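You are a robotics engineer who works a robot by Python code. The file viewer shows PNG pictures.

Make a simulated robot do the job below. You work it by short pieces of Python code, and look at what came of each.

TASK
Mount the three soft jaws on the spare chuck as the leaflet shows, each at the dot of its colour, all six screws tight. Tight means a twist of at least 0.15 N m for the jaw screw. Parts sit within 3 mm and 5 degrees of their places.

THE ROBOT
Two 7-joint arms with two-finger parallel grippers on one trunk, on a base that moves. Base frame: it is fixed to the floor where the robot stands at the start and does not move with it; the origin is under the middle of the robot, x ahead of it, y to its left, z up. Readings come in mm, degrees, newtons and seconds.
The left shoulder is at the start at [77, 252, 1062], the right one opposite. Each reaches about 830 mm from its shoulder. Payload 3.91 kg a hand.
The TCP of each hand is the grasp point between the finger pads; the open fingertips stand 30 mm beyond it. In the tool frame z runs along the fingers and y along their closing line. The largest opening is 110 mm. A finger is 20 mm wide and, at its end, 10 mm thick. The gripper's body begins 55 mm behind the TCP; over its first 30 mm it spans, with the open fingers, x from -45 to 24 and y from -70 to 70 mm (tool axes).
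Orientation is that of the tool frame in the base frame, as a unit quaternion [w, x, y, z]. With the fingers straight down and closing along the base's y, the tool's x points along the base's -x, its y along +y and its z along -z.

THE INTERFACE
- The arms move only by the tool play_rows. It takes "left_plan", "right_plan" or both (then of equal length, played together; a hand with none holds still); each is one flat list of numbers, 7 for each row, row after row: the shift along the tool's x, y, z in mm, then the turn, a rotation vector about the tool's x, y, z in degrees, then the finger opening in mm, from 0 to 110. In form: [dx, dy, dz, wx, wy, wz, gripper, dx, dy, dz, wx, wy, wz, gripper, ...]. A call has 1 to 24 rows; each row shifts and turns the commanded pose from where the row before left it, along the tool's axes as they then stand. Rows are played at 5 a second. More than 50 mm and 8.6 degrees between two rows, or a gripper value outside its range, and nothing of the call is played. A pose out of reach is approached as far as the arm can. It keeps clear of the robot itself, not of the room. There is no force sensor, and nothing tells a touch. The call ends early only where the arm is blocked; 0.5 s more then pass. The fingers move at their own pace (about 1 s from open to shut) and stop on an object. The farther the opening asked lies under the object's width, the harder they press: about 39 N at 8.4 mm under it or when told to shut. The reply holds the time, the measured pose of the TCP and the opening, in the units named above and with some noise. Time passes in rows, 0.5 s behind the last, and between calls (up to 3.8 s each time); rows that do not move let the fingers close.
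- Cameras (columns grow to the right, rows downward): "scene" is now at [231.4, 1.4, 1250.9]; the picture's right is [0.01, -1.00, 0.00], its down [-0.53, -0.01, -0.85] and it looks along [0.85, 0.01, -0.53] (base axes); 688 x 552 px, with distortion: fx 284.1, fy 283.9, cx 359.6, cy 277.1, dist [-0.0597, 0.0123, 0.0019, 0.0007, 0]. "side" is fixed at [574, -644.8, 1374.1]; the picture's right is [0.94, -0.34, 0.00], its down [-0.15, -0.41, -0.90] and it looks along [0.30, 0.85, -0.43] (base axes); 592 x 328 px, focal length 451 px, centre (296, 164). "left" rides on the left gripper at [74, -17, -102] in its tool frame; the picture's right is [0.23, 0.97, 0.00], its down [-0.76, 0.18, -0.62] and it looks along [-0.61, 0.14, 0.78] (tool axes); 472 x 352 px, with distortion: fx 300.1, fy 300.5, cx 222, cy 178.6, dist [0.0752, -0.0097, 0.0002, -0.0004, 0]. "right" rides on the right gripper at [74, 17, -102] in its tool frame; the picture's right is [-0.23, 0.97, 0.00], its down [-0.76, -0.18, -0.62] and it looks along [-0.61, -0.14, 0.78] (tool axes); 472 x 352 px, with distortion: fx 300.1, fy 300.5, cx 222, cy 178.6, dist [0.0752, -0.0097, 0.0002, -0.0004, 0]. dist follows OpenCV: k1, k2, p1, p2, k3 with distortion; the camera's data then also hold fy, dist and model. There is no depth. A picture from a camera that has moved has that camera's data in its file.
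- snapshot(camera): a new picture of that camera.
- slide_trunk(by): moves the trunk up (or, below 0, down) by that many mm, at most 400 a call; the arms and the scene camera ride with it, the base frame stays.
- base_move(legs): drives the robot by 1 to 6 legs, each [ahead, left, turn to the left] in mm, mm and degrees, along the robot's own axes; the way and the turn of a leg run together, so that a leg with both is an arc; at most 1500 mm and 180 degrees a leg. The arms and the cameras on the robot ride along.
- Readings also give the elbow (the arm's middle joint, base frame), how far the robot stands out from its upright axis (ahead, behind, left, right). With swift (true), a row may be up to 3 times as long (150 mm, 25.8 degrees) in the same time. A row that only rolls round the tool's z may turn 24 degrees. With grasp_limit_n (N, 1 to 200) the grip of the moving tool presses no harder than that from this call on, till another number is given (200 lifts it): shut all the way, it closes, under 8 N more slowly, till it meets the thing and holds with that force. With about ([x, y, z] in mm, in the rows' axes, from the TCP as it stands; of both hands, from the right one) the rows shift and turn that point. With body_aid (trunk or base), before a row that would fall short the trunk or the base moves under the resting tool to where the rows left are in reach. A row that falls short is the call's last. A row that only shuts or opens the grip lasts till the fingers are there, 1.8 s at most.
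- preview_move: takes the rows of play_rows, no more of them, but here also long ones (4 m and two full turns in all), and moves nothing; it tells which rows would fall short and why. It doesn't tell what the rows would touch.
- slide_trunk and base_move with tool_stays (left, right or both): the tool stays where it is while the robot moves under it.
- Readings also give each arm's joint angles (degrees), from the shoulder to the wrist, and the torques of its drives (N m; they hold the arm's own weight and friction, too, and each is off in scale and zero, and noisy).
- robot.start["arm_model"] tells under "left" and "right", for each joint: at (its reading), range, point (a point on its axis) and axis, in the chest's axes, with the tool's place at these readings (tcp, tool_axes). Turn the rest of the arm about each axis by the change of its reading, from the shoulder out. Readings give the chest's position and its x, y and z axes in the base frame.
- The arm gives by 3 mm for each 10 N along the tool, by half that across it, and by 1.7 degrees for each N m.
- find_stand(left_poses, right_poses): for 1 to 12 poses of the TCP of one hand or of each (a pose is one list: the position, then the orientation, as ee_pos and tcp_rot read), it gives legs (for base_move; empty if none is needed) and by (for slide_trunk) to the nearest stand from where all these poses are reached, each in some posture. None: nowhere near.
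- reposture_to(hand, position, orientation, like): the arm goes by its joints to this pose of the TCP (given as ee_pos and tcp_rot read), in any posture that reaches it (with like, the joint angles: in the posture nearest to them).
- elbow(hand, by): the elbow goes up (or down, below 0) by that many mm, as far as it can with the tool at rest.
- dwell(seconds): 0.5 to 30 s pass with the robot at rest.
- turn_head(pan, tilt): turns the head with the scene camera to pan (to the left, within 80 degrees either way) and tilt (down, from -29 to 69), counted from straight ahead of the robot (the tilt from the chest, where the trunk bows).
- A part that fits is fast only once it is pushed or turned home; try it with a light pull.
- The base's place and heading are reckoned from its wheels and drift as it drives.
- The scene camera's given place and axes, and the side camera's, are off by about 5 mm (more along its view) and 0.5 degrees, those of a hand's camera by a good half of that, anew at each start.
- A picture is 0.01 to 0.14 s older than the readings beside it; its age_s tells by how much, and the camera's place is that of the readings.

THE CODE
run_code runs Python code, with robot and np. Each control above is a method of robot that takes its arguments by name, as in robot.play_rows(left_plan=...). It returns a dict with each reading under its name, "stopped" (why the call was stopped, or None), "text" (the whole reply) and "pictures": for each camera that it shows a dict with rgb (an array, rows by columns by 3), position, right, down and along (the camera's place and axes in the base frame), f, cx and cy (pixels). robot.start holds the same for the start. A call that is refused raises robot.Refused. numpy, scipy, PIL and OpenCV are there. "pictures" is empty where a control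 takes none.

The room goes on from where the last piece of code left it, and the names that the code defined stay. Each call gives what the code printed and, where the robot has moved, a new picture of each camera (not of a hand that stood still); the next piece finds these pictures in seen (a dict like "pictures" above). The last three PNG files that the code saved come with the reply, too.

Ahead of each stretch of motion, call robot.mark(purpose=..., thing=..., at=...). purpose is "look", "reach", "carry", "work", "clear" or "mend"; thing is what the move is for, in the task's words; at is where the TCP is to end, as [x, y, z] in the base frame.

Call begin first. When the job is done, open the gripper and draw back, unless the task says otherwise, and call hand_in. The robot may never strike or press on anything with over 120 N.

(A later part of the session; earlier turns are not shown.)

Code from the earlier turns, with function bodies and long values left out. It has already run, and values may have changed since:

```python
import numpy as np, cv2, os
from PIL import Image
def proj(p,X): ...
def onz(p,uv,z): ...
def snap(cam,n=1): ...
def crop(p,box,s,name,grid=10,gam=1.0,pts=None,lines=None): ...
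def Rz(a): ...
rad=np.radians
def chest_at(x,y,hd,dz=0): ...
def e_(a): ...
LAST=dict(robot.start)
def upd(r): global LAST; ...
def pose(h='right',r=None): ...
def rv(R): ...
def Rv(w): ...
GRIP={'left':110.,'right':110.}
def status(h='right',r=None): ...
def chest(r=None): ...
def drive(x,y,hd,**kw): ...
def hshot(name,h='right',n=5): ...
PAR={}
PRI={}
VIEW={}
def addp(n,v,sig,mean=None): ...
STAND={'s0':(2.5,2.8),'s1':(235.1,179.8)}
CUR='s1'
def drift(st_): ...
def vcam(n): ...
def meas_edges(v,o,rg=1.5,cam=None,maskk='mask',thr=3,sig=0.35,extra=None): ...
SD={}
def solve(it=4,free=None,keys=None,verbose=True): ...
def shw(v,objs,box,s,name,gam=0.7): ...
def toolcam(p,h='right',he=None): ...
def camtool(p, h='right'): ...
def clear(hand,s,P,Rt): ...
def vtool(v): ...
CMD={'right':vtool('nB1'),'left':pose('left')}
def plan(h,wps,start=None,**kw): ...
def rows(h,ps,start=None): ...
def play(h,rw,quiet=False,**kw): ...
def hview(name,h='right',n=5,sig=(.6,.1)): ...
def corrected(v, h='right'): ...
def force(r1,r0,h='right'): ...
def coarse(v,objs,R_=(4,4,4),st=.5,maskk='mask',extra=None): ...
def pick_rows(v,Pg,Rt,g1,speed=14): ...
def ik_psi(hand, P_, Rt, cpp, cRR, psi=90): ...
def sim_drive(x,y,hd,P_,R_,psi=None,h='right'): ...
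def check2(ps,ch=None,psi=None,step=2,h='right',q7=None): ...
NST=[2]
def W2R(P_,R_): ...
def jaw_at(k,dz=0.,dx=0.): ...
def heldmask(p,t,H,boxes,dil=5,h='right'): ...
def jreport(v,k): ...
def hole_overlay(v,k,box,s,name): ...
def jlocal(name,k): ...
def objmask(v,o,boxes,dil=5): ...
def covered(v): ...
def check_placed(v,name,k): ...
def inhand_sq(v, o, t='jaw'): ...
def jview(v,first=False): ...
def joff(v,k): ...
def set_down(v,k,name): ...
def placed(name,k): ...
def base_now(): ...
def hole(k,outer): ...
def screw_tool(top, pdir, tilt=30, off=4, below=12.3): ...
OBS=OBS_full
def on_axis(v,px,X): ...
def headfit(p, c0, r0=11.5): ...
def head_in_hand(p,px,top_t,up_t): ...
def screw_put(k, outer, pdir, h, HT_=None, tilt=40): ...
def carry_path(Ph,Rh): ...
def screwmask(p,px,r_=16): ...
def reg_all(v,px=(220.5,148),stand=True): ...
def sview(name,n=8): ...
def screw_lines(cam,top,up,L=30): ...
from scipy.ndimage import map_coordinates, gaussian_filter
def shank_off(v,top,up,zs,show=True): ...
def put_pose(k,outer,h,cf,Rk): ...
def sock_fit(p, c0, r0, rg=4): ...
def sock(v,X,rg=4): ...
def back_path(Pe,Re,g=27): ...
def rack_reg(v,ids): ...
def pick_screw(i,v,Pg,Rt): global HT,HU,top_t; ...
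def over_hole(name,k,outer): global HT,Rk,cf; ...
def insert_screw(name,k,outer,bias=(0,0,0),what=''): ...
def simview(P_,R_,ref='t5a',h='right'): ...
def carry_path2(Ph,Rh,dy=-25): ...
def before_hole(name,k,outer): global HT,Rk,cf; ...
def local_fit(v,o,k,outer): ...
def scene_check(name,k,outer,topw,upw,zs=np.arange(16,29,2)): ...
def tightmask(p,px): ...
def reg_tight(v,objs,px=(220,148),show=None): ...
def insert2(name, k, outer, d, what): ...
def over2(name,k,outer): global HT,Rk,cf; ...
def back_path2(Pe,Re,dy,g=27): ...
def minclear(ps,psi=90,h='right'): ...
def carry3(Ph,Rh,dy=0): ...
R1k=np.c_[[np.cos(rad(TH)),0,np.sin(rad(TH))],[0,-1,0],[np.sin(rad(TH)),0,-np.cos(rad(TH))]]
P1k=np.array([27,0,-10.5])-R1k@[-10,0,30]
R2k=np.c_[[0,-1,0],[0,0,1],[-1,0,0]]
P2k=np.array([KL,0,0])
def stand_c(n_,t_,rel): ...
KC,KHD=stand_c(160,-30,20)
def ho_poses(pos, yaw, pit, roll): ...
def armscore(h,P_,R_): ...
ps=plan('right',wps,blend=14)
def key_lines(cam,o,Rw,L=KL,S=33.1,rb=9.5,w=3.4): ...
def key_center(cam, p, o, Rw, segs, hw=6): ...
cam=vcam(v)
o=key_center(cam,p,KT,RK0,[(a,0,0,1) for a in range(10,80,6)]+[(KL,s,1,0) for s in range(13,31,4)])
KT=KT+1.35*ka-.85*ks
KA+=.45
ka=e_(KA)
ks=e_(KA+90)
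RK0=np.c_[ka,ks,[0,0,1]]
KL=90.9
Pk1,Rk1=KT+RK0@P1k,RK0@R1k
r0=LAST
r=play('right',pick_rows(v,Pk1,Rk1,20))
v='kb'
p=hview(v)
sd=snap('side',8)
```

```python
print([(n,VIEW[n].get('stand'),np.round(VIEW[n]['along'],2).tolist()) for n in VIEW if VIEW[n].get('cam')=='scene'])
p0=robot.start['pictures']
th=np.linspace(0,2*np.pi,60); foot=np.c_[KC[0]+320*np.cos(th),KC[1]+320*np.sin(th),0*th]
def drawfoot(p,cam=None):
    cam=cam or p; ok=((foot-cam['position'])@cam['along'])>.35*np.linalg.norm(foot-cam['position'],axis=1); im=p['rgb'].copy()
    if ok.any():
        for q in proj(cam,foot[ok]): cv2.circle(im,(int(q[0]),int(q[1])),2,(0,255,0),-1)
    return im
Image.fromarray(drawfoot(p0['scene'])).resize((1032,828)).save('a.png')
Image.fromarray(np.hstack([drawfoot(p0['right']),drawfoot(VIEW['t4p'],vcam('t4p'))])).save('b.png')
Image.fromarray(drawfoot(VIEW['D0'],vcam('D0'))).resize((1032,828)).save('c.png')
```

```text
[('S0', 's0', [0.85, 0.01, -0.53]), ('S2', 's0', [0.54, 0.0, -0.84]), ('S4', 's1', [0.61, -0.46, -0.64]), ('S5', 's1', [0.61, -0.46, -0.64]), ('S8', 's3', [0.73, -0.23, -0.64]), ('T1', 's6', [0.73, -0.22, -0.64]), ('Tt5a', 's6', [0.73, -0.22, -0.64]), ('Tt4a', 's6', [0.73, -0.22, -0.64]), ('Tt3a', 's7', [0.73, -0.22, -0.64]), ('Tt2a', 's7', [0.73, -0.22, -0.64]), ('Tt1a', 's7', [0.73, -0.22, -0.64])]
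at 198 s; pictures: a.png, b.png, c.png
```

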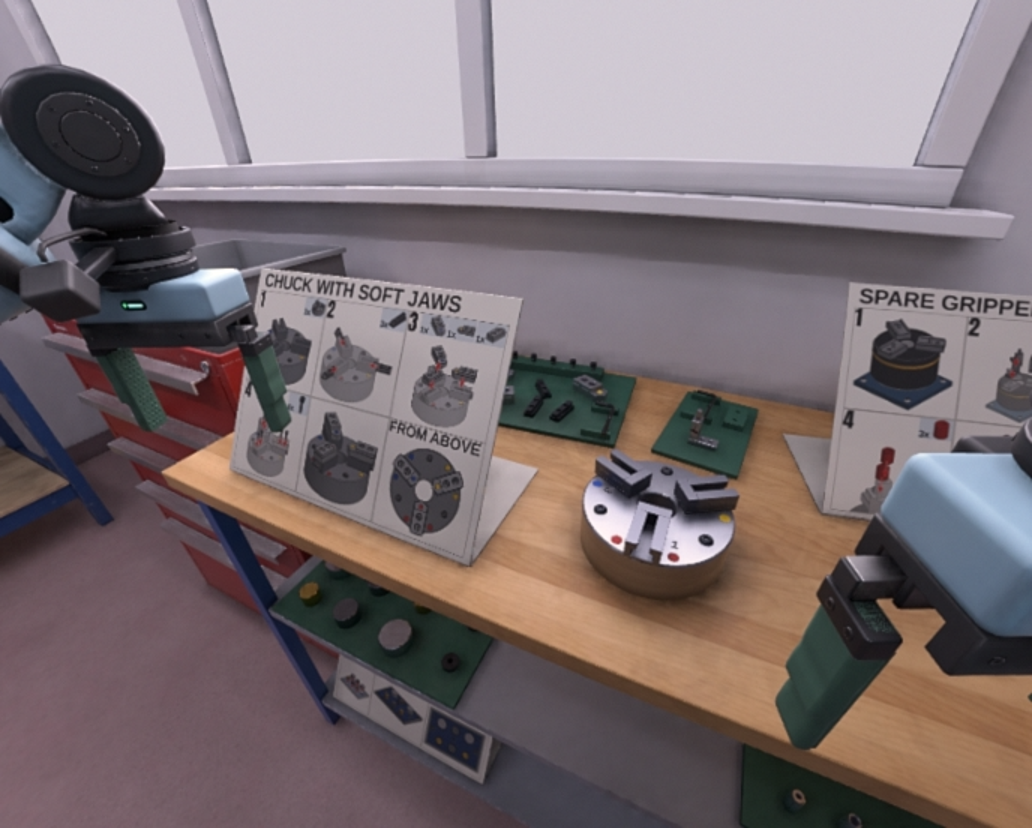

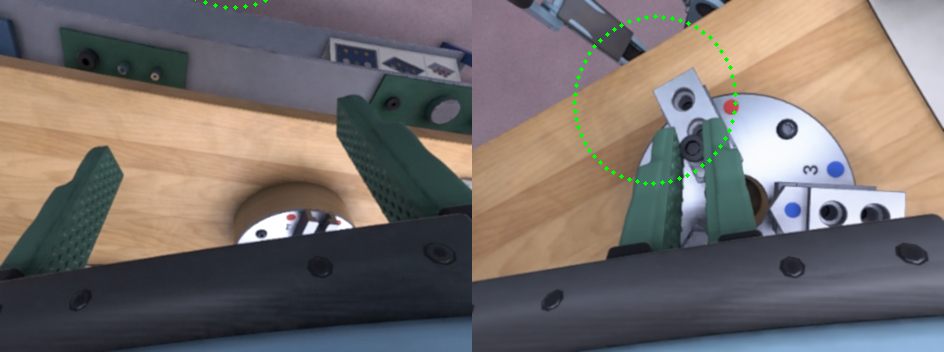

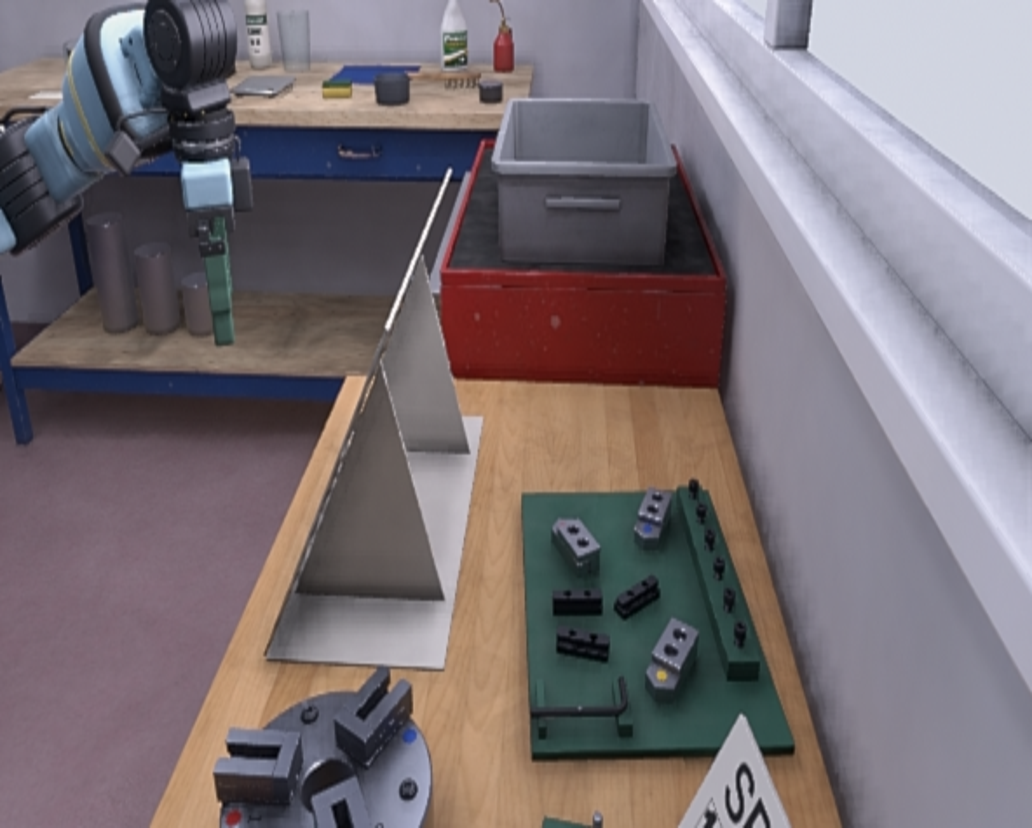

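```python
KC,KHD=stand_c(152,-35,22); chK=chest_at(KC[0],KC[1],KHD); RbK=Rz(rad(KHD)); print(KC,KHD)
HO=((450,-60,1090),5,45,30)
a1,a2,(ok_,Rk_)=ho_poses(*HO); print(a1[0],a1[1][:,2],a2[0],a2[1][:,2]); print(armscore('right',*a1),armscore('left',*a2))
for h,a in (('right',a1),('left',a2)): s=ik_psi(h,*a,*chK,88); print(h,clear(h,s,*a),'W',s['W'],'E',s['E'])
P0,R0c=CMD['right']; b=LAST['robot x, y, heading']; RbB=Rz(rad(b[2])); oB=np.array([b[0],b[1],0])
toB=lambda P_,R_:(oB+RbB@RbK.T@(P_-KC),RbB@RbK.T@R_)   # the same pose relative to the robot, at this stand
PhB,RhB=toB(*a1); dw=rv(RhB@R0c.T); print('total turn',dw,np.linalg.norm(dw))
Rm=Rv(dw*.55)@R0c; Pm=oB+RbB@[420,-290,1050]
ps=plan('right',[(P0+[0,0,22],R0c,None,14),(P0+[-10,-12,50],Rv(dw*.08)@R0c,None),(Pm,Rm,None)],blend=10); print(len(ps)); check2(ps,step=1,psi=90)
R_,t_=drift(CUR); Cr=R_.T@(KC-t_)
Pn,Rn,chn=sim_drive(Cr[0],Cr[1],KHD,Pm,Rm,psi=90); print(Rn[:,2])
sim_drive(Cr[0],Cr[1],KHD,*CMD['left'],psi=97,h='left');
ps2=plan('right',[(*a1,None)],start=(Pn,Rn)); check2(ps2,ch=chn,psi=90,q7=0)
```

```text
[127.19 -90.28   0.  ] -0.3999999999999986
[ 589.92 -189.31 1078.26] [-0.5   0.85 -0.18] [ 574.73 -128.19 1115.31] [ 0.06 -0.7  -0.71]
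(np.float64(32.387834877673384), array([ 137.61,   43.36, -103.82,   92.47,    1.4 ,   73.33,  -69.63])) (np.float64(20.471308256653202), array([149.53,  30.54, -89.9 , 106.36, 123.42, -51.98, -69.62]))
right (np.float64(44.93093274508762), np.float64(26.930932745087617)) W [ 685.42 -350.1  1111.85] E [ 456.28 -558.99 1096.22]
left (np.float64(124.93241928186538), np.float64(42.65463678299042)) W [ 563.98    5.73 1249.67] E [ 487.62  296.27 1171.36]
total turn [ 65.24 -14.5  126.66] 143.20642499387554
14
[ 812. -102.  904.] [ 123   65  -90  120 -119   89   87] [59. 41.] 
[ 812. -103.  917.] [ 126   66  -91  121 -117   89   86] [57. 39.] 
[ 808. -107.  928.] [ 129   68  -92  122 -115   85   82] [67. 49.] 
[ 802. -113.  944.] [ 135   73  -96  124 -110   79   75] [87. 69.] 
[ 790. -108.  957.] [ 143   76 -102  126 -105   73   68] [103.  85.] 
[ 779. -103.  969.] [ 153   79 -111  127 -100   67   61] [119.  82.] 
[767. -97. 981.] [ 167   81 -124  128  -93   62   53] [135.  77.] 
[755. -92. 993.] [-175   83 -141  128  -85   57   43] [142.  76.] LIMIT
[ 744.  -87. 1005.] [-157   83 -158  127  -76   54   32] [143.  78.] LIMIT
[ 732.  -81. 1017.] [-144   83 -171  127  -66   52   21] [141.  82.] LIMIT
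[ 720.  -76. 1029.] [-137   82 -178  126  -56   51    9] [138.  88.] LIMIT
[ 709.  -71. 1040.] [-134   82  179  124  -47   52   -1] [135.  93.] LIMIT
[ 702.  -67. 1047.] [-134   82  180  124  -42   53   -7] [133.  97.] LIMIT
[ 700.  -66. 1050.] [-135   82  180  123  -40   54   -9] [132.  98.] LIMIT
[ 700.  -66. 1050.] [132.  98.]
[ 671. -131. 1050.] [132. 115.]
[ 642. -195. 1050.] [134.  96.]
[ 611. -258. 1050.] [157.  88.]
[ 580. -321. 1050.] [182. 109.]
[ 548. -384. 1050.] [207. 131.]
[ 0.3   0.76 -0.58]
[ 447.  482. 1009.] [346. 268.]
[ 444.  429. 1009.] [331. 254.]
[ 440.  374. 1009.] [315. 240.]
[ 436.  319. 1009.] [300. 226.]
[ 431.  264. 1009.] [285. 213.]
[ 426.  207. 1009.] [270. 200.]
[ 549. -379. 1051.] [-141   82 -174  123  -38   54  -11] [203. 129.] LIMIT
[ 556. -344. 1056.] [ 173   81 -129  120  -31   54  -22] [174. 112.] LIMIT
[ 566. -298. 1062.] [ 143   73 -102  114  -22   57  -35] [133.  92.] 
[ 576. -252. 1069.] [133  62 -93 107 -15  63 -47] [92. 74.] 
[ 586. -208. 1075.] [129  51 -91  97  -9  70 -58] [55. 37.] 
[ 590. -189. 1078.] [128  45 -90  93  -7  74 -62] [45. 27.]
at 198 s; pictures: none, as the robot has not moved
```

```python
res=[]
for F in (380,410,440):
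  for Lf in (-70,-40,-10):
    for z in (1060,1100):
      for yaw in (-20,-10,0,10):
        for pit in (25,35,45):
          for roll in range(0,76,15):
            a,b_,_=ho_poses((F,Lf,z),yaw,pit,roll); m1,q1=armscore('right',*a)
            if m1<12: continue
            m2,q2=armscore('left',*b_)
            if m2<12: continue
            c1=min(clear('right',ik_psi('right',*a,*chK,88),*a)); c2=min(clear('left',ik_psi('left',*b_,*chK,88),*b_))
            res.append((min(m1,m2,c1*.3,c2*.3),F,Lf,z,yaw,pit,roll,q1,q2,c1,c2))
res.sort(key=lambda r:-r[0]); print(len(res))
for r_ in res[:14]: print(round(r_[0]),r_[1:7],np.round(r_[7]).astype(int),np.round(r_[8]).astype(int),round(r_[9]),round(r_[10]))
```

```text
717
23 (380, -70, 1060, 0, 45, 30) [ 140   56 -108  114    0   59  -71] [147  32 -88 119 118 -48 -62] 83 86
21 (380, -70, 1100, -10, 35, 45) [ 146   54 -108  112    1   63  -51] [149  34 -91 114 140 -43 -74] 103 73
21 (410, -70, 1060, 10, 45, 0) [ 145   60 -111  119   -6   43  -83] [147  31 -88 118 108 -49 -79] 110 78
21 (380, -40, 1060, 0, 45, 30) [ 138   52 -106  114    0   54  -71] [149  37 -90 122 122 -48 -66] 89 78
21 (380, -70, 1060, -10, 45, 45) [ 136   55 -108  114    5   61  -67] [147  30 -89 114 129 -50 -66] 69 73
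21 (410, -70, 1060, 10, 45, 15) [ 140   53 -107  109   -3   59  -78] [147  31 -88 118 108 -49 -64] 69 75
21 (380, -70, 1100, -20, 45, 60) [ 138   55 -108  114   14   63  -62] [149  27 -88 104 142 -60 -66] 75 78
20 (380, -70, 1060, 10, 45, 15) [ 142   57 -109  116   -3   56  -78] [147  32 -86 124 105 -49 -57] 95 101
20 (410, -70, 1100, 10, 35, 30) [ 144   45 -104   97   -4   77  -60] [150  36 -88 120 110 -39 -50] 70 84
20 (410, -70, 1100, 10, 35, 15) [ 150   51 -107  106   -9   64  -64] [150  36 -88 120 110 -39 -65] 108 79
20 (380, -70, 1060, 0, 35, 30) [ 144   54 -108  114   -8   61  -59] [146  37 -91 124 117 -35 -65] 100 73
20 (380, -70, 1100, 0, 35, 30) [ 150   54 -108  112   -4   63  -56] [150  36 -89 120 124 -39 -67] 119 88
20 (380, -70, 1100, 0, 35, 45) [ 143   48 -105  104    1   74  -53] [150  36 -89 120 124 -39 -52] 78 96
20 (380, -70, 1100, -20, 45, 45) [ 146   61 -112  121    9   50  -64] [149  27 -88 104 142 -60 -81] 118 71
at 198 s; pictures: none, as the robot has not moved
```

```python
HO=((390,-65,1075),0,45,30); a1,a2,(ok_,Rk_)=ho_poses(*HO)
PhB,RhB=toB(*a1); dw=rv(RhB@R0c.T)
KPT=(np.array([[0,0,0],[KL,0,0],[KL,33,0]])-P1k)@R1k   # key points in the right hand
def drive_clear(Pm,Rm):
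    x0,y0,h0=LAST['robot x, y, heading']; cpp,cRR=chest(); out=[]
    for s in np.linspace(0,1,7):
        Rb=Rz(rad((KHD-h0)*s)); o0=np.array([x0,y0,0]); o1=o0+s*(Cr-o0); f=lambda X:Rb@(X-o0)+o1
        so=ik_psi('right',f(Pm),Rb@Rm,f(cpp),Rb@cRR,92)
        kp=f(Pm)+KPT@(Rb@Rm).T
        out.append(min(*clear('right',so,f(Pm),Rb@Rm),min(np.linalg.norm(OBS-k_,axis=1).min() for k_ in kp)))
    return min(out),so['q']
res=[]
for F in (420,440,460,480):
  for Lf in (-340,-310,-280,-250):
    for z in (1030,1060):
      for fr in (.15,.25,.35,.45):
        Pm=oB+RbB@[F,Lf,z]; Rm=Rv(dw*fr)@R0c; c_,q=drive_clear(Pm,Rm); res.append((min(c_*.25,78-q[1],165-abs(q[0])),F,Lf,z,fr,c_,q))
res.sort(key=lambda r:-r[0])
for r_ in res[:10]: print(round(r_[0]),r_[1:5],round(r_[5]),np.round(r_[6]).astype(int))
```

```text
6 (480, -310, 1030, 0.15) 22 [152  71 -98 128 -96  81  73]
6 (480, -310, 1060, 0.15) 22 [ 158   70 -100  125  -92   83   71]
4 (460, -310, 1030, 0.15) 23 [ 157   74 -101  131  -95   81   74]
4 (420, -280, 1030, 0.15) 16 [155  73 -96 140 -93  85  83]
3 (420, -250, 1030, 0.25) 18 [ 157   75 -100  141  -91   72   74]
3 (420, -280, 1060, 0.15) 20 [162  71 -98 137 -88  86  81]
3 (480, -340, 1030, 0.15) 20 [ 161   75 -108  126  -94   79   67]
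3 (420, -250, 1060, 0.15) 11 [152  65 -87 137 -89  90  88]
3 (460, -280, 1030, 0.25) 14 [ 158   75 -104  132  -91   69   64]
2 (440, -310, 1030, 0.15) 29 [ 162   76 -106  135  -93   82   75]
at 198 s; pictures: none, as the robot has not moved
```

```python
a1r=W2R(*a1); dw=rv(a1r[1]@R0c.T); print(dw,a1r[0])
def stay_clear(Pm,Rm,pr=False):
    x0,y0,h0=LAST['robot x, y, heading']; out=[]
    for s in np.linspace(0,1,6):
        ch=chest_at(x0+s*(Cr[0]-x0),y0+s*(Cr[1]-y0),h0+s*(KHD-h0)); so=ik_psi('right',Pm,Rm,*ch,90)
        if so is None: return -99
        out.append(min(min(clear('right',so,Pm,Rm))*.25,so['mg'].min(),80-so['q'][1]))
        if pr: print(np.round(so['q']).astype(int),np.round(clear('right',so,Pm,Rm)))
    return min(out)
res=[]
for x in (700,730,760,790):
  for y in (-170,-140,-110):
    for z in (990,1020):
      for fr in (.1,.2,.3,.4,.5):
        res.append((stay_clear(np.array([x,y,z],float),Rv(dw*fr)@R0c),x,y,z,fr))
res.sort(key=lambda r:-r[0]); print([(round(r_[0]),)+r_[1:] for r_ in res[:12]])
_,x,y,z,fr=res[0]; stay_clear(np.array([x,y,z],float),Rv(dw*fr)@R0c,True)
```

```text
[ 58.53 -23.11 110.76] [ 529.25 -195.09 1063.26]
[(9, 790, -110, 1020, 0.1), (8, 790, -110, 990, 0.1), (7, 760, -110, 1020, 0.1), (5, 760, -110, 990, 0.1), (5, 790, -140, 1020, 0.1), (4, 790, -110, 1020, 0.2), (4, 730, -110, 1020, 0.1), (4, 790, -140, 990, 0.1), (3, 730, -110, 990, 0.1), (2, 790, -110, 990, 0.2), (1, 700, -110, 990, 0.1), (1, 760, -140, 990, 0.1)]
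[ 155   71 -104  124 -100   83   74] [102.  63.]
[ 142   59  -92  117 -102   85   77] [102.  63.]
[ 137   46  -88  108 -105   87   78] [102.  63.]
[ 135   34  -86   98 -107   87   78] [102.  63.]
[ 133   22  -85   87 -108   86   76] [102.  63.]
[ 133    9  -85   72 -109   84   72] [102.  63.]
at 198 s; pictures: none, as the robot has not moved
```

```python
Pm=np.array([785,-112,1005.]); Rm=Rv(dw*.12)@R0c; print(stay_clear(Pm,Rm,True))
ps=plan('right',[(P0+[0,0,20],R0c,None,14),(P0+[-2,-8,50],Rv(dw*.05)@R0c,None),(Pm,Rm,None)],blend=10); print(len(ps),minclear(ps))
robot.mark(purpose='carry',thing='hex key to the left hand, to hold it upright for the screws',at=[float(x) for x in a1r[0]])
r=play('right',rows('right',ps))
p=hview('kc'); 
def slide2(C,hd,stay):
    global CUR
    old={h:pose(h) for h in CMD}; R,t=drift(CUR); Cr=R.T@(np.array([C[0],C[1],0])-t)
    r=drive(Cr[0],Cr[1],hd-PAR[CUR][2],tool_stays=stay)
    n='s%d'%NST[0]; NST[0]+=1; STAND[n]=tuple(r['robot x, y, heading'][:2]); cc=np.array([*STAND[n],0]); d=R@cc+t-cc
    addp(n,[d[0],d[1],PAR[CUR][2]],[4,4,.4]); CUR=n
    for h in CMD:
        P_,R_=pose(h); Pc,Rc=camtool(robot.snapshot(camera=h)['pictures'][h],h); print(h,'moved',P_-old[h][0],rv(R_@old[h][1].T))
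        CMD[h]=((P_+Pc)/2,Rv(rv(Rc@R_.T)/2)@R_)
    status('right'); status('left'); return r
if r['right_finger_gap']>4.5: r=slide2(KC,KHD,'right')
```

```text
[ 155   73 -106  126 -101   80   73] [104.  69.]
[ 141   61  -93  119 -104   82   76] [104.  69.]
[ 136   49  -88  111 -106   83   78] [104.  69.]
[ 133   36  -87  102 -108   84   78] [104.  69.]
[ 132   24  -86   90 -109   83   76] [104.  69.]
[ 131   12  -85   76 -110   81   72] [104.  69.]
6.573728295070893
6 [57.16 39.16]
t=199.3 right P=[ 784.4 -111.7 1006.6] z=[ 0.52  0.06 -0.85] x=[ 0.85 -0.14  0.51] gap=5.4 q=[135.7, 74.3, -84.4, 124.9, -102.9, 85.5, 70.3] tq=[11.12, -2.72, 8.25, -2.04, -0.43, -0.27, -0.08] elbow=[535.6, -380.8, 1092.5] chest=[280.3, 138.4, 1071.7] stopped=None
   cmd [ 785. -112. 1005.] read-cmd [-0.6  0.3  1.6] [-0.02 -0.03  0.16]
kc cam-cmd [0.68 1.18 1.76] [ 0.03 -0.13  0.03] read-cmd [-0.6  0.3  1.6]
[124.8, -91.2, -0.3] None head pan, tilt: [-29.9, 40.1]
right moved [-1.6 -4.5  0.4] [-0.26  0.14 -0.31]
left moved [ -21.6 -278.5    1.5] [ -0.01   0.11 -13.32]
t=204.7 right P=[ 782.8 -116.2 1007. ] z=[ 0.52  0.06 -0.85] x=[ 0.85 -0.14  0.51] gap=5.4 q=[131.9, 12.2, -86.8, 76.0, -108.6, 80.3, 71.8] tq=[20.58, 0.57, 8.37, -1.11, -0.47, -0.35, -0.04] elbow=[522.7, -388.8, 1125.6] chest=[183.5, -92.0, 1074.4] stopped=None
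t=204.7 left P=[ 426.3  203.9 1009.6] z=[-0.  0. -1.] x=[-1.    0.01  0.  ] gap=109.9 q=[143.7, 75.8, -80.2, 142.3, 118.3, -103.9, 70.5] tq=[7.45, -3.38, 5.61, -3.28, 0.08, 0.04, -0.02] elbow=[305.6, 473.4, 1108.6] chest=[183.5, -92.0, 1074.4] stopped=None
at 205 s; pictures: scene, right, left, side
```

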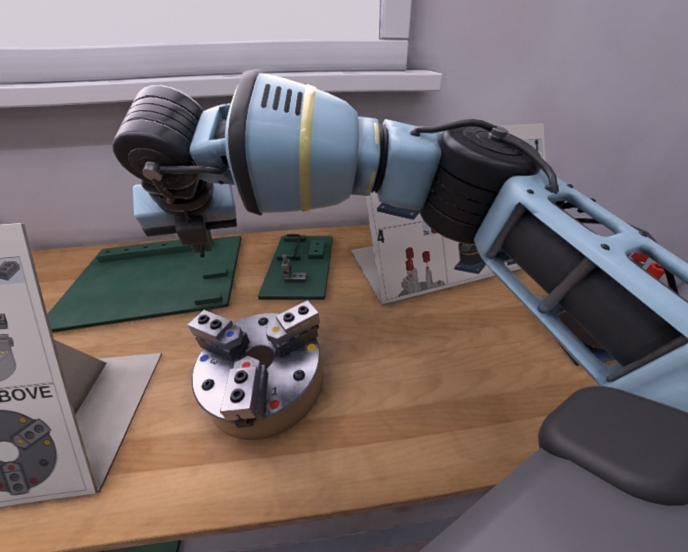

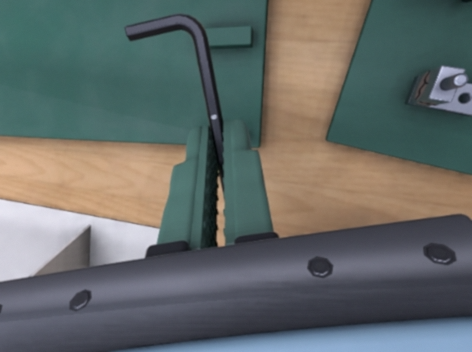

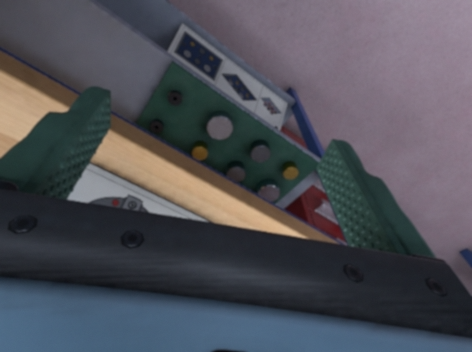

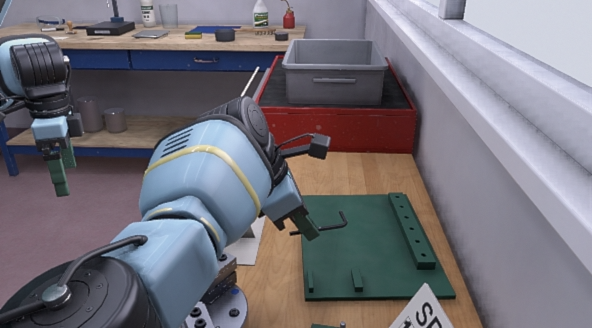

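```python
def scene_reg(sn,R_=(9,9,5),stand=False):
    sview(sn); PRI['v_'+sn][1][:]=[6,6,4,.5,.5,.5]; o=coarse(sn,['JR','JY','JB','chuck'],R_,st=1)
    for rg in (2,1.5,1.5):
        for o_ in ['JR','JY','JB']: meas_edges(sn,o_,rg,thr=1.5)
        meas_edges(sn,'chuck',rg,thr=1.5,extra=covered(sn)); solve(2,free=['v_'+sn],verbose=False)
    if stand:
        PRI['v_'+sn][1][:]=[.7,.7,.7,.12,.12,.12]; solve(3,free=['v_'+sn,VIEW[sn]['stand']],verbose=False)
    print(sn,o,PAR['v_'+sn],'drift',PAR[CUR],SD.get(CUR))
scene_reg('K0',stand=True)
shw('K0',['JY','JR','JB','chuck'],(180,290,335,430),6.5,'a.png')
p=hview('kd')
Image.fromarray(np.hstack([crop(VIEW[n],(115,5,235,135),5,'b.png',gam=.55) for n in('kb','kd')])).save('b.png')
```

```text
K0 (array([-3.,  1., -1.]), 4.14, 437) [-0.02  0.17  0.16 -0.18 -0.09  0.08] drift [-1.81  1.16  0.14] [0.76 1.01 0.12]
kd cam-cmd [ 0.19 -0.02 -0.47] [-0.02 -0.07 -0.04] read-cmd [-0.19  0.02  0.47]
at 205 s; pictures: a.png, b.png
```

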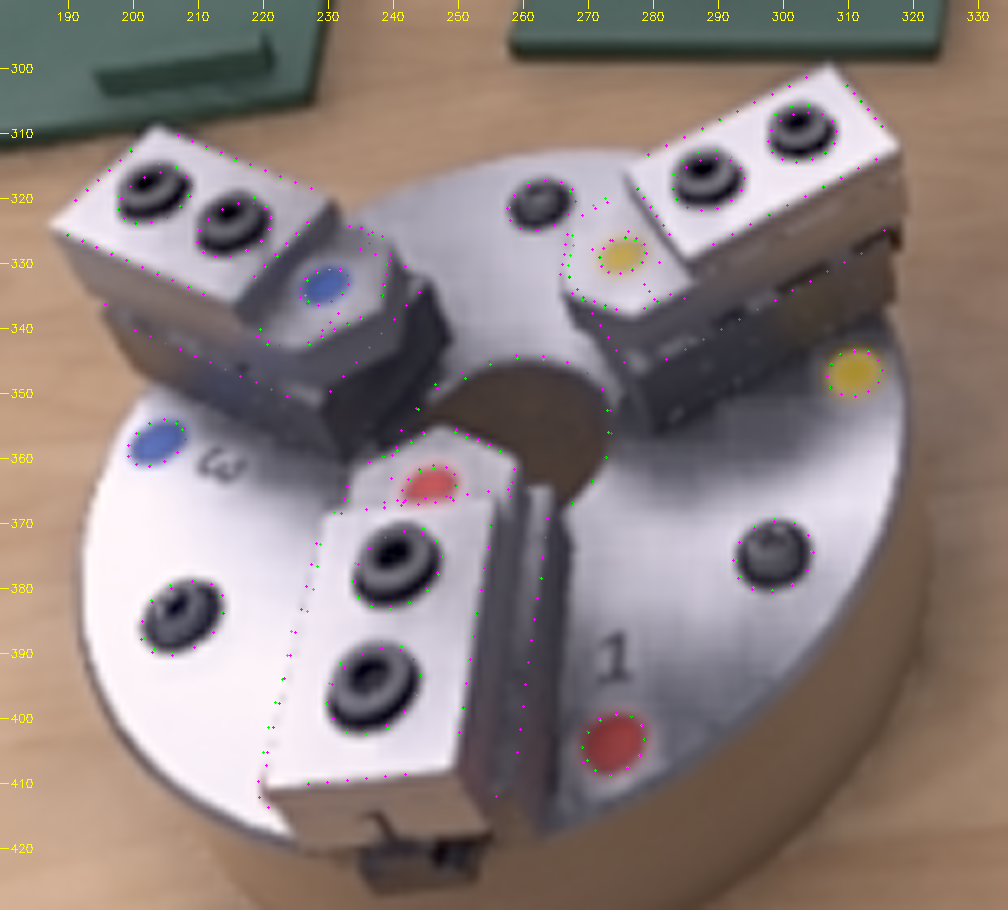

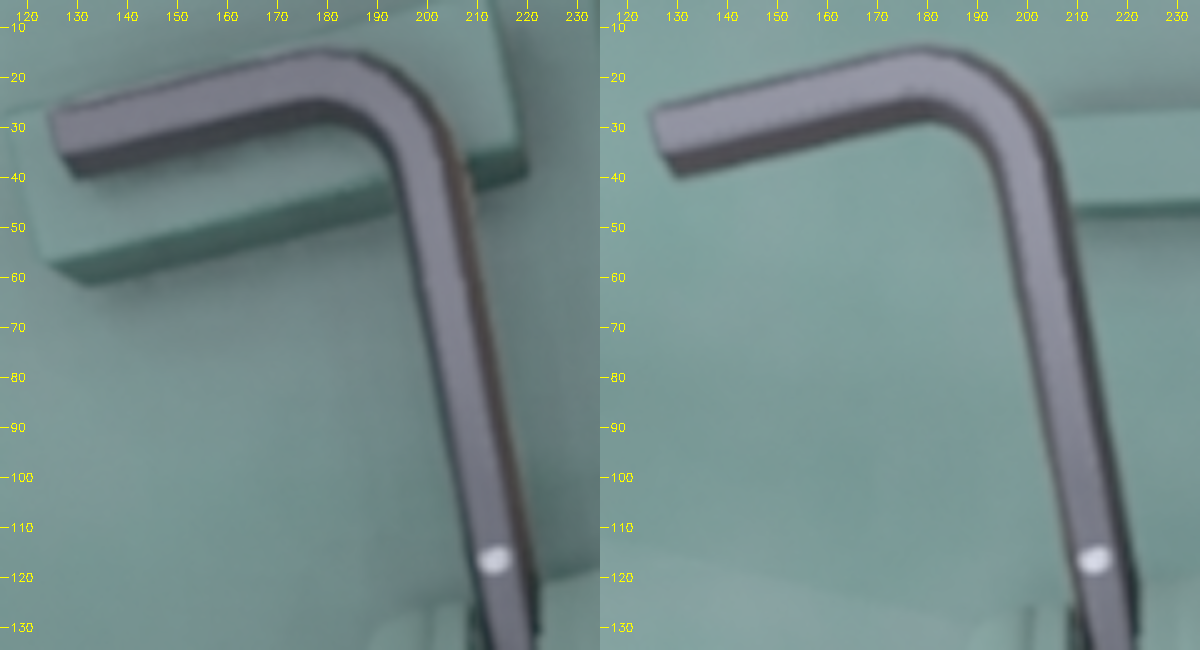

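```python
def key_edges(cam,p,o,Rw,segs,hw=5.5):
    # the key's two outline edges at stations, by the colour step to the background
    im=p['f32']; out=[]
    for (a,s,da,ds) in segs:
        t=np.arange(-hw,hw+.01,.05); X=o+(np.array([a,s,0])+t[:,None]*np.array([da,ds,0]))@Rw.T; q=proj(cam,X)
        c=np.stack([map_coordinates(im[...,k],[q[:,1],q[:,0]],order=3) for k in range(3)],1).mean(1); d=np.gradient(gaussian_filter(c,2))
        out.append((a,s,t[np.argmin(np.where(t<-1,d,9))],t[np.argmax(np.where(t>1,d,-9))]))
    out=np.array(out); return np.c_[out,(out[:,2]+out[:,3])/2,out[:,3]-out[:,2]]
tc=toolcam(VIEW['kd']); oH=-R1k.T@P1k; RH=R1k.T
print(key_edges(tc,VIEW['kd'],oH,RH,[(a,0,0,1) for a in range(52,80,4)]+[(KL,s,1,0) for s in range(13,31,4)]))
crop(VIEW['kd'],(115,5,235,135),8,'a.png',gam=.55,lines=key_lines(tc,oH,RH,w=2.9))
chK=chest()
a1r=W2R(*a1); a2r=W2R(*a2)
psR=plan('right',[(CMD['right'][0]+[-60,-15,35],Rv(rv(a1r[1]@CMD['right'][1].T)*.22)@CMD['right'][1],None),(*a1r,None)]); print(len(psR)); check2(psR,psi=88,step=2)
pre=(a2r[0]-25*a2r[1][:,2],a2r[1]); print(rv(pre[1]@CMD['left'][1].T))
psL=plan('left',[(a2r[0]-95*a2r[1][:,2]+[-25,0,-25],Rv(rv(pre[1]@CMD['left'][1].T)*.85)@CMD['left'][1],36),(a2r[0]-55*a2r[1][:,2],pre[1],30),(*pre,30,14)],blend=14); print(len(psL)); check2(psL,h='left',psi=92,step=2)
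```

```text
[[52.    0.   -3.45  2.95 -0.25  6.4 ]
 [56.    0.   -3.55  2.9  -0.33  6.45]
 [60.    0.   -3.5   3.05 -0.23  6.55]
 [64.    0.   -3.55  2.9  -0.33  6.45]
 [68.    0.   -3.6   2.9  -0.35  6.5 ]
 [72.    0.   -3.55  3.   -0.28  6.55]
 [76.    0.   -3.55  2.85 -0.35  6.4 ]
 [90.9  13.   -2.75  3.85  0.55  6.6 ]
 [90.9  17.   -2.7   3.8   0.55  6.5 ]
 [90.9  21.   -2.7   4.    0.65  6.7 ]
 [90.9  25.   -2.65  4.05  0.7   6.7 ]
 [90.9  29.   -2.7   4.    0.65  6.7 ]]
16
[ 765. -121. 1017.] [ 133   18  -87   84 -106   76   70] [136.  73.] 
[ 726. -131. 1039.] [135  29 -87  97 -98  64  62] [150. 102.] 
[ 689. -143. 1045.] [136  39 -89 106 -88  51  48] [147. 136.] 
[ 653. -155. 1049.] [136  46 -91 111 -70  40  23] [142. 125.] 
[ 617. -167. 1053.] [135  52 -93 112 -44  38  -9] [133. 115.] 
[ 580. -179. 1057.] [133  55 -94 112 -23  45 -37] [116.  98.] 
[ 545. -192. 1061.] [131  56 -94 112 -11  56 -56] [103.  85.] 
[ 528. -197. 1063.] [130  55 -94 111  -7  61 -62] [98. 80.] 
[ -16.15  -57.91 -140.17]
23
[ 427.  200. 1012.] [ 167   75 -104  142  120  -98   66] [270. 199.] 
[ 434.  173. 1025.] [161  71 -94 143 119 -96  60] [276. 205.] 
[ 442.  140. 1041.] [156  67 -85 143 118 -92  51] [281. 204.] 
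[ 451.  106. 1058.] [153  62 -79 142 116 -89  41] [284. 192.] 
[ 459.   73. 1074.] [151  58 -75 140 114 -85  30] [283. 180.] 
[ 468.   39. 1090.] [149  54 -72 138 112 -80  17] [274. 170.] 
[ 476.    6. 1107.] [147  50 -71 134 111 -75   3] [261. 166.] 
[ 484.  -28. 1123.] [146  45 -71 130 112 -70 -13] [244. 167.] 
[ 493.  -61. 1139.] [145  41 -71 124 114 -67 -30] [224. 159.] 
[ 508.  -84. 1141.] [143  38 -73 118 118 -63 -51] [195. 116.] 
[ 519. -100. 1134.] [142  35 -75 115 120 -62 -64] [170.  88.] 
[ 519. -117. 1118.] [139  32 -75 115 116 -60 -62] [155.  82.]
at 205 s; pictures: a.png
```

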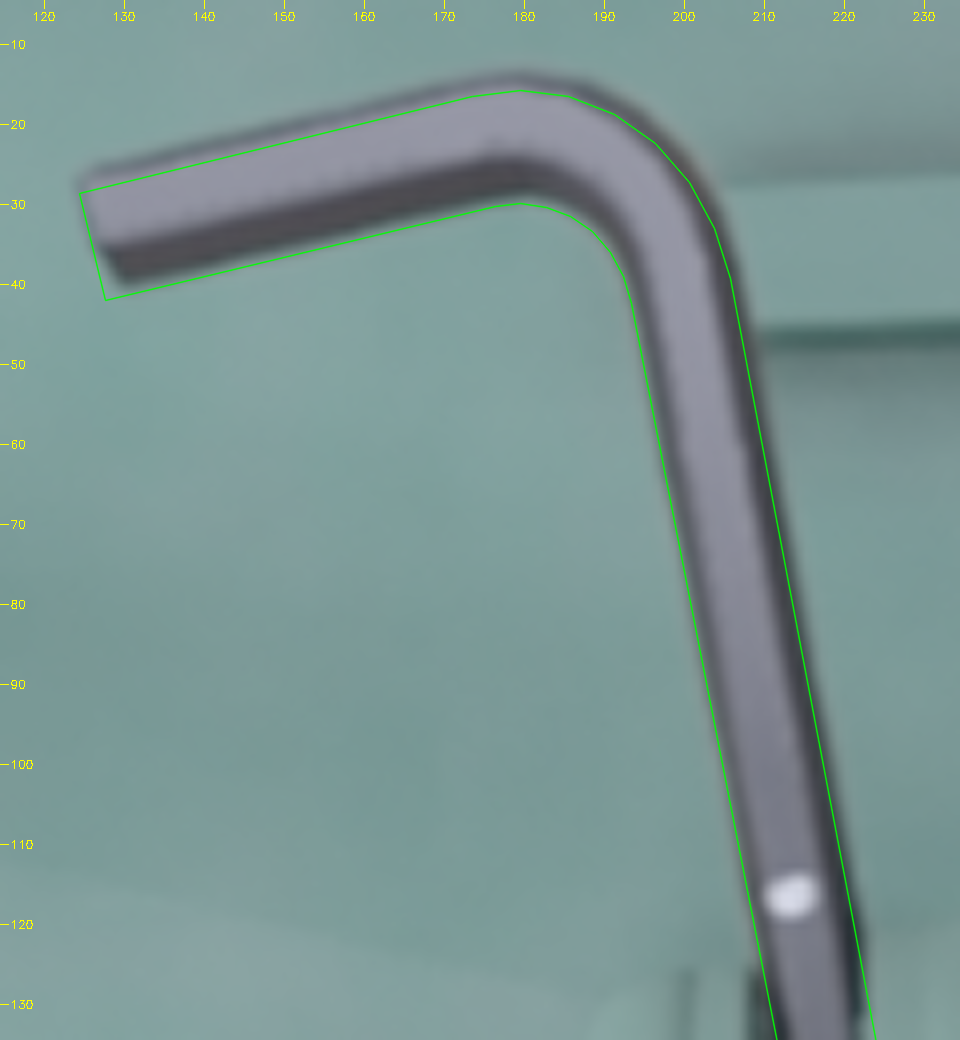

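```python
oH=oH+RH@[.6,-.3,0]
def key_world(h_pose=None):
    P_,R_=h_pose or CMD['right']; return P_+R_@oH,R_@RH
o_,Rw_=key_world(a1r); a2r=(o_+Rw_@P2k,Rw_@R2k); pre=(a2r[0]-25*a2r[1][:,2],a2r[1])
PL0,RL0=CMD['left']; dwl=rv(pre[1]@RL0.T)
psL=plan('left',[(PL0+[30,-50,22],Rv(dwl*.2)@RL0,90),(a2r[0]-95*a2r[1][:,2]+[-15,0,-25],Rv(dwl*.85)@RL0,36),(a2r[0]-55*a2r[1][:,2],pre[1],30),(*pre,30,14)],blend=14); print(len(psL)); check2(psL,h='left',psi=92,step=4)
def pad(rw,n,front=False):
    rw=np.array(rw); z=np.zeros((n-len(rw),7)); 
    if len(z)==0: return rw
    z[:,6]=rw[-1,6]; return np.r_[rw,z]
def play2(rl,rr,**kw):
    n=max(len(rl),len(rr)); rl=pad(rl,n); rr=pad(rr,n); k=int(np.ceil(n/24))
    for pl,pr in zip(np.array_split(rl,k),np.array_split(rr,k)):
        r=upd(robot.play_rows(left_plan=[float(x) for x in pl.ravel()],right_plan=[float(x) for x in pr.ravel()],**kw))
        for h,part in (('left',pl),('right',pr)):
            GRIP[h]=float(part[-1,6]); P_,R_=CMD[h]
            for a in part: P_=P_+R_@a[:3]; R_=R_@Rv(a[3:6])
            CMD[h]=(P_,R_)
        if r['stopped'] or 'short' in r['text']:
            print('!!',r['text'])
            for h in CMD: CMD[h]=pose(h)
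            break
    for h in ('left','right'):
        status(h); P_,R_=pose(h); print('   read-cmd',P_-CMD[h][0],rv(R_@CMD[h][1].T))
    return r
rl=rows('left',psL); rr=rows('right',psR); n=max(len(rl),len(rr)); print(n,rr[:,6])
print(robot.preview_move(left_plan=list(map(float,pad(rl,n).ravel())),right_plan=list(map(float,pad(rr,n).ravel())))['text'])
```

```text
23
[ 441.  180. 1020.] [162  72 -97 142 118 -96  58] [270. 200.] 
[ 464.  118. 1050.] [154  64 -83 141 114 -88  37] [274. 181.] 
[ 480.   47. 1086.] [149  55 -75 137 112 -79  14] [268. 160.] 
[ 495.  -24. 1121.] [146  46 -72 128 112 -70 -15] [238. 157.] 
[ 513.  -83. 1141.] [144  38 -74 118 118 -63 -52] [192. 112.] 
[ 519. -117. 1118.] [139  32 -75 115 116 -60 -63] [155.  82.] 
23 [0. 0. 0. 0. 0. 0. 0. 0. 0. 0. 0. 0. 0. 0. 0. 0.]
every row is in reach
at 205 s; pictures: scene, side
```

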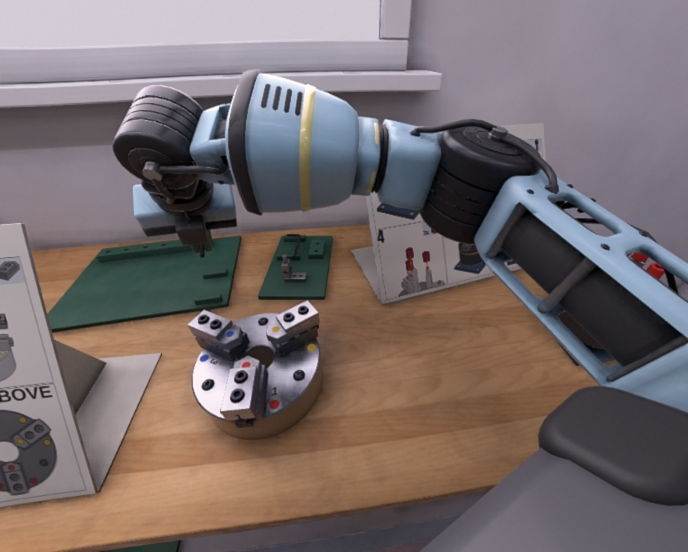

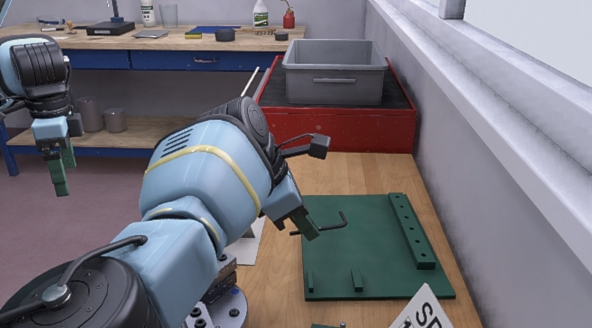

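```python
pL110=hshot('L110','left',6)
robot.mark(purpose='reach',thing='hex key (left hand takes it at the bend, along the long arm)',at=[float(x) for x in a2r[0]])
r=play2(rl,rr)
pR=hview('hR1'); pL=hview('hL1','left')
crop(pR,(60,0,320,170),4,'a.png',gam=.6)
crop(pL,(110,20,370,260),4,'b.png',gam=.6)
```

```text
!! clock: 208.1
left_ee_pos: [474.2, 54.2, 1084.3]
left_tcp_rot: [0.24, 0.576, 0.779, -0.065]
left_finger_gap: 55.2
left_joint angles: [140.4, 54.3, -66.8, 137.4, 109.0, -83.6, 16.8]
left_joint torques: [10.94, -2.15, 6.02, -4.46, -0.15, 0.33, 0.0]
left_elbow: [405.4, 413.3, 1147.3]
right_ee_pos: [593.6, -160.6, 1061.7]
right_tcp_rot: [-0.472, 0.729, 0.413, 0.274]
right_finger_gap: 5.4
right_joint angles: [105.1, 46.5, -56.4, 112.8, -61.4, 54.6, -0.8]
right_joint torques: [21.8, -0.62, 9.06, 2.3, 0.36, -0.95, -0.1]
right_elbow: [436.0, -568.9, 1013.1]
left joints allow a turn about the tool's z of: [190.0, -160.0]
right joints allow a turn about the tool's z of: [240.0, -180.0]
trunk travel left (down, up): [-331.0, 183.0]
robot x, y, heading: [120.7, -89.1, -0.4]
stands out: [548.0, 313.0, 581.0, 551.0]
chest position: [176.7, -89.0, 1079.4]
chest axes: [[0.8513, -0.0074, -0.5246], [0.0071, 1.0, -0.0026], [0.5246, -0.0015, 0.8514]]
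head pan, tilt: [-29.9, 40.1]
stopped in row 13 (right hand): the arm was blocked; the commanded pose is now the measured one
t=208.1 left P=[ 474.2   54.2 1084.3] z=[ 0.3  -0.38 -0.88] x=[-0.22  0.87 -0.45] gap=55.2 q=[140.4, 54.3, -66.8, 137.4, 109.0, -83.6, 16.8] tq=[10.94, -2.15, 6.02, -4.46, -0.15, 0.33, 0.0] elbow=[405.4, 413.3, 1147.3] chest=[176.7, -89.0, 1079.4] stopped=stopped in row 13 (right hand): the arm was blocked; the commanded pose is now the measured one
   read-cmd [0. 0. 0.] [0. 0. 0.]
t=208.1 right P=[ 593.6 -160.6 1061.7] z=[ 0.01  0.91 -0.4 ] x=[0.51 0.34 0.79] gap=5.4 q=[105.1, 46.5, -56.4, 112.8, -61.4, 54.6, -0.8] tq=[21.8, -0.62, 9.06, 2.3, 0.36, -0.95, -0.1] elbow=[436.0, -568.9, 1013.1] chest=[176.7, -89.0, 1079.4] stopped=stopped in row 13 (right hand): the arm was blocked; the commanded pose is now the measured one
   read-cmd [0. 0. 0.] [0. 0. 0.]
hR1 cam-cmd [ 1.72 13.93  5.72] [ 0.2   0.25 -0.06] read-cmd [0. 0. 0.]
hL1 cam-cmd [ 4.82 -4.44 -0.27] [ 0.39  0.28 -0.05] read-cmd [0. 0. 0.]
at 209 s; pictures: scene, right, left, side, a.png, b.png
```

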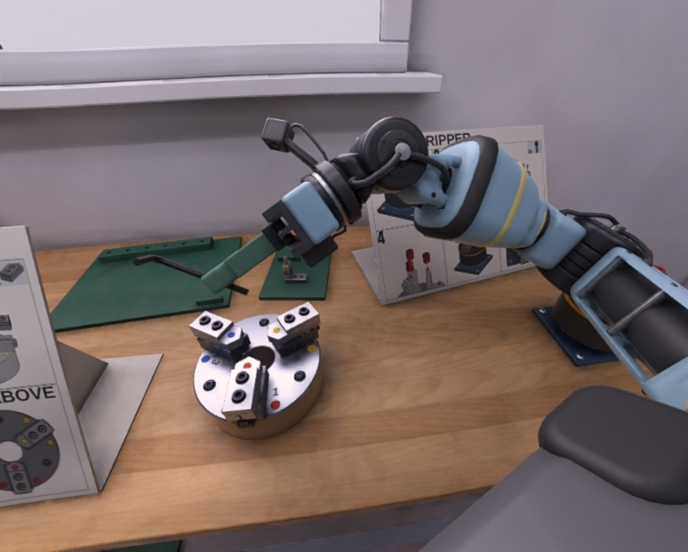

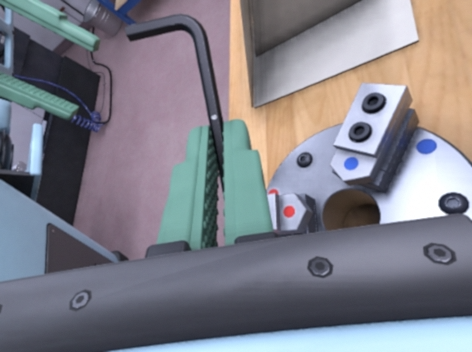

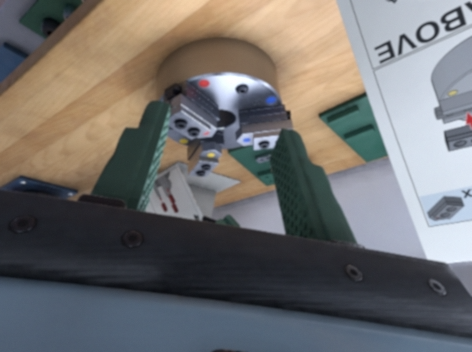

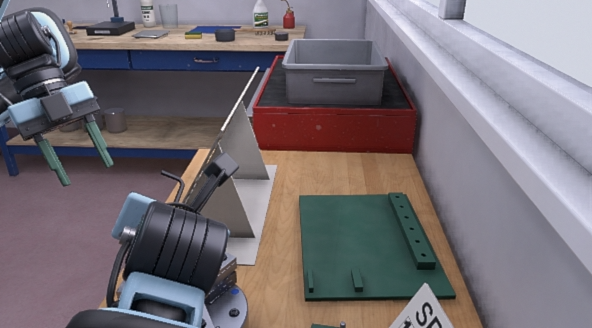

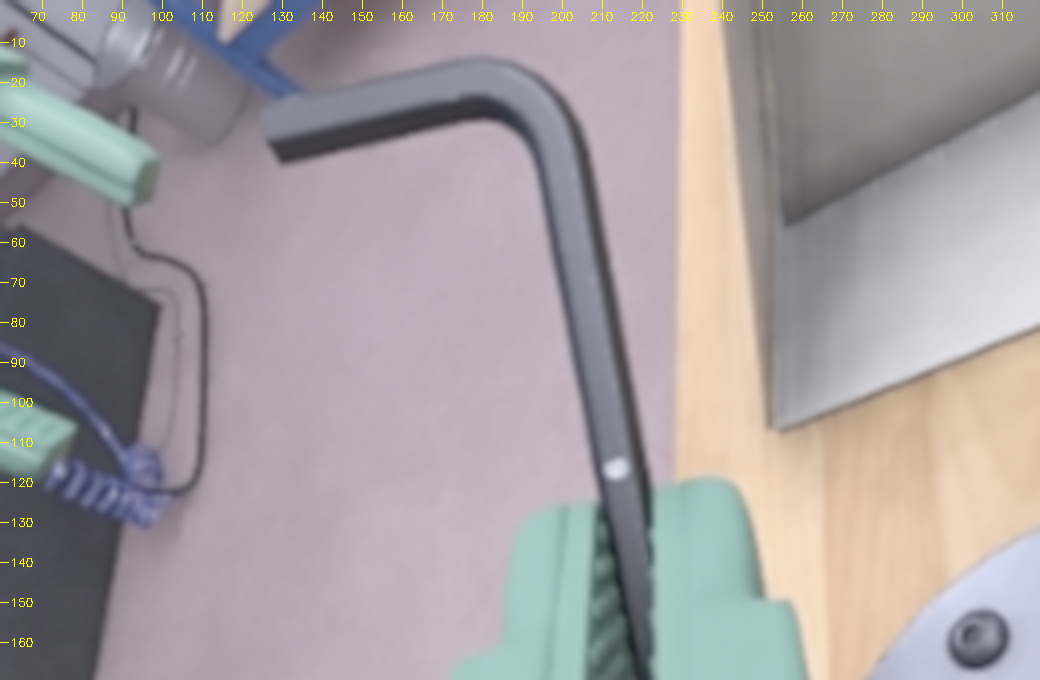

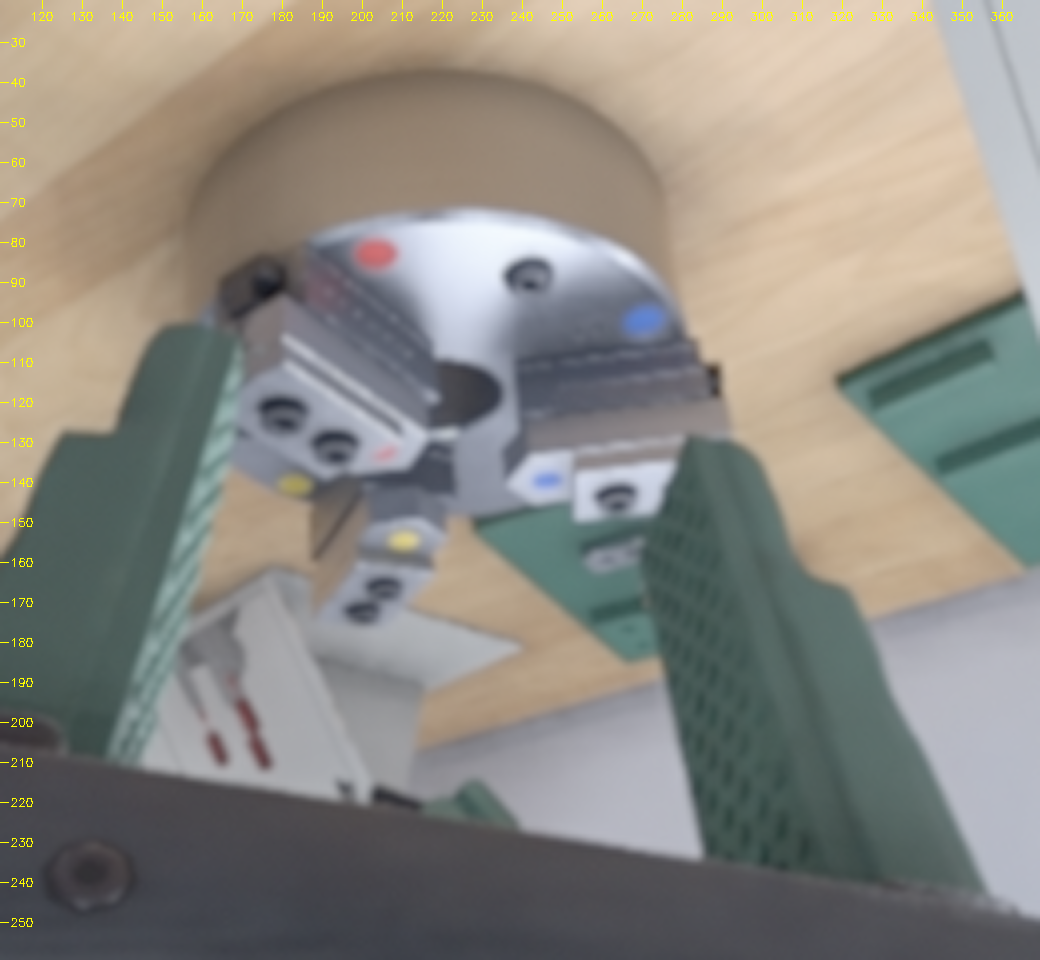

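```python
r=robot.snapshot(camera='scene'); print({k:v for k,v in r.items() if k not in('pictures',)})
scene_reg('K1')
crop(VIEW['K1'],(480,170,688,420),4.2,'a.png',gam=.6)
crop(VIEW['K0'],(480,170,688,420),4.2,'b.png',gam=.6)
for n in ('S0','S2','S4','S5','S8'):
    print(n,proj(vcam(n),[(436,-569,900)]))
Image.fromarray(VIEW['S4']['rgb']).resize((1032,828)).save('c.png')
```

```text
{'stopped': None, 'text': 'taken', 'taken': ''}
K1 (array([-1.,  1.,  0.]), 4.8, 436) [ 0.47  0.03  0.72 -0.21 -0.19  0.12] drift [-1.81  1.16  0.14] [0.76 1.01 0.12]
S0 [[801.07 430.55]]
S2 [[754.36 268.56]]
S4 [[640.75 275.71]]
S5 [[637.9  277.66]]
S8 [[733.1  337.25]]
at 209 s; pictures: a.png, b.png, c.png
```

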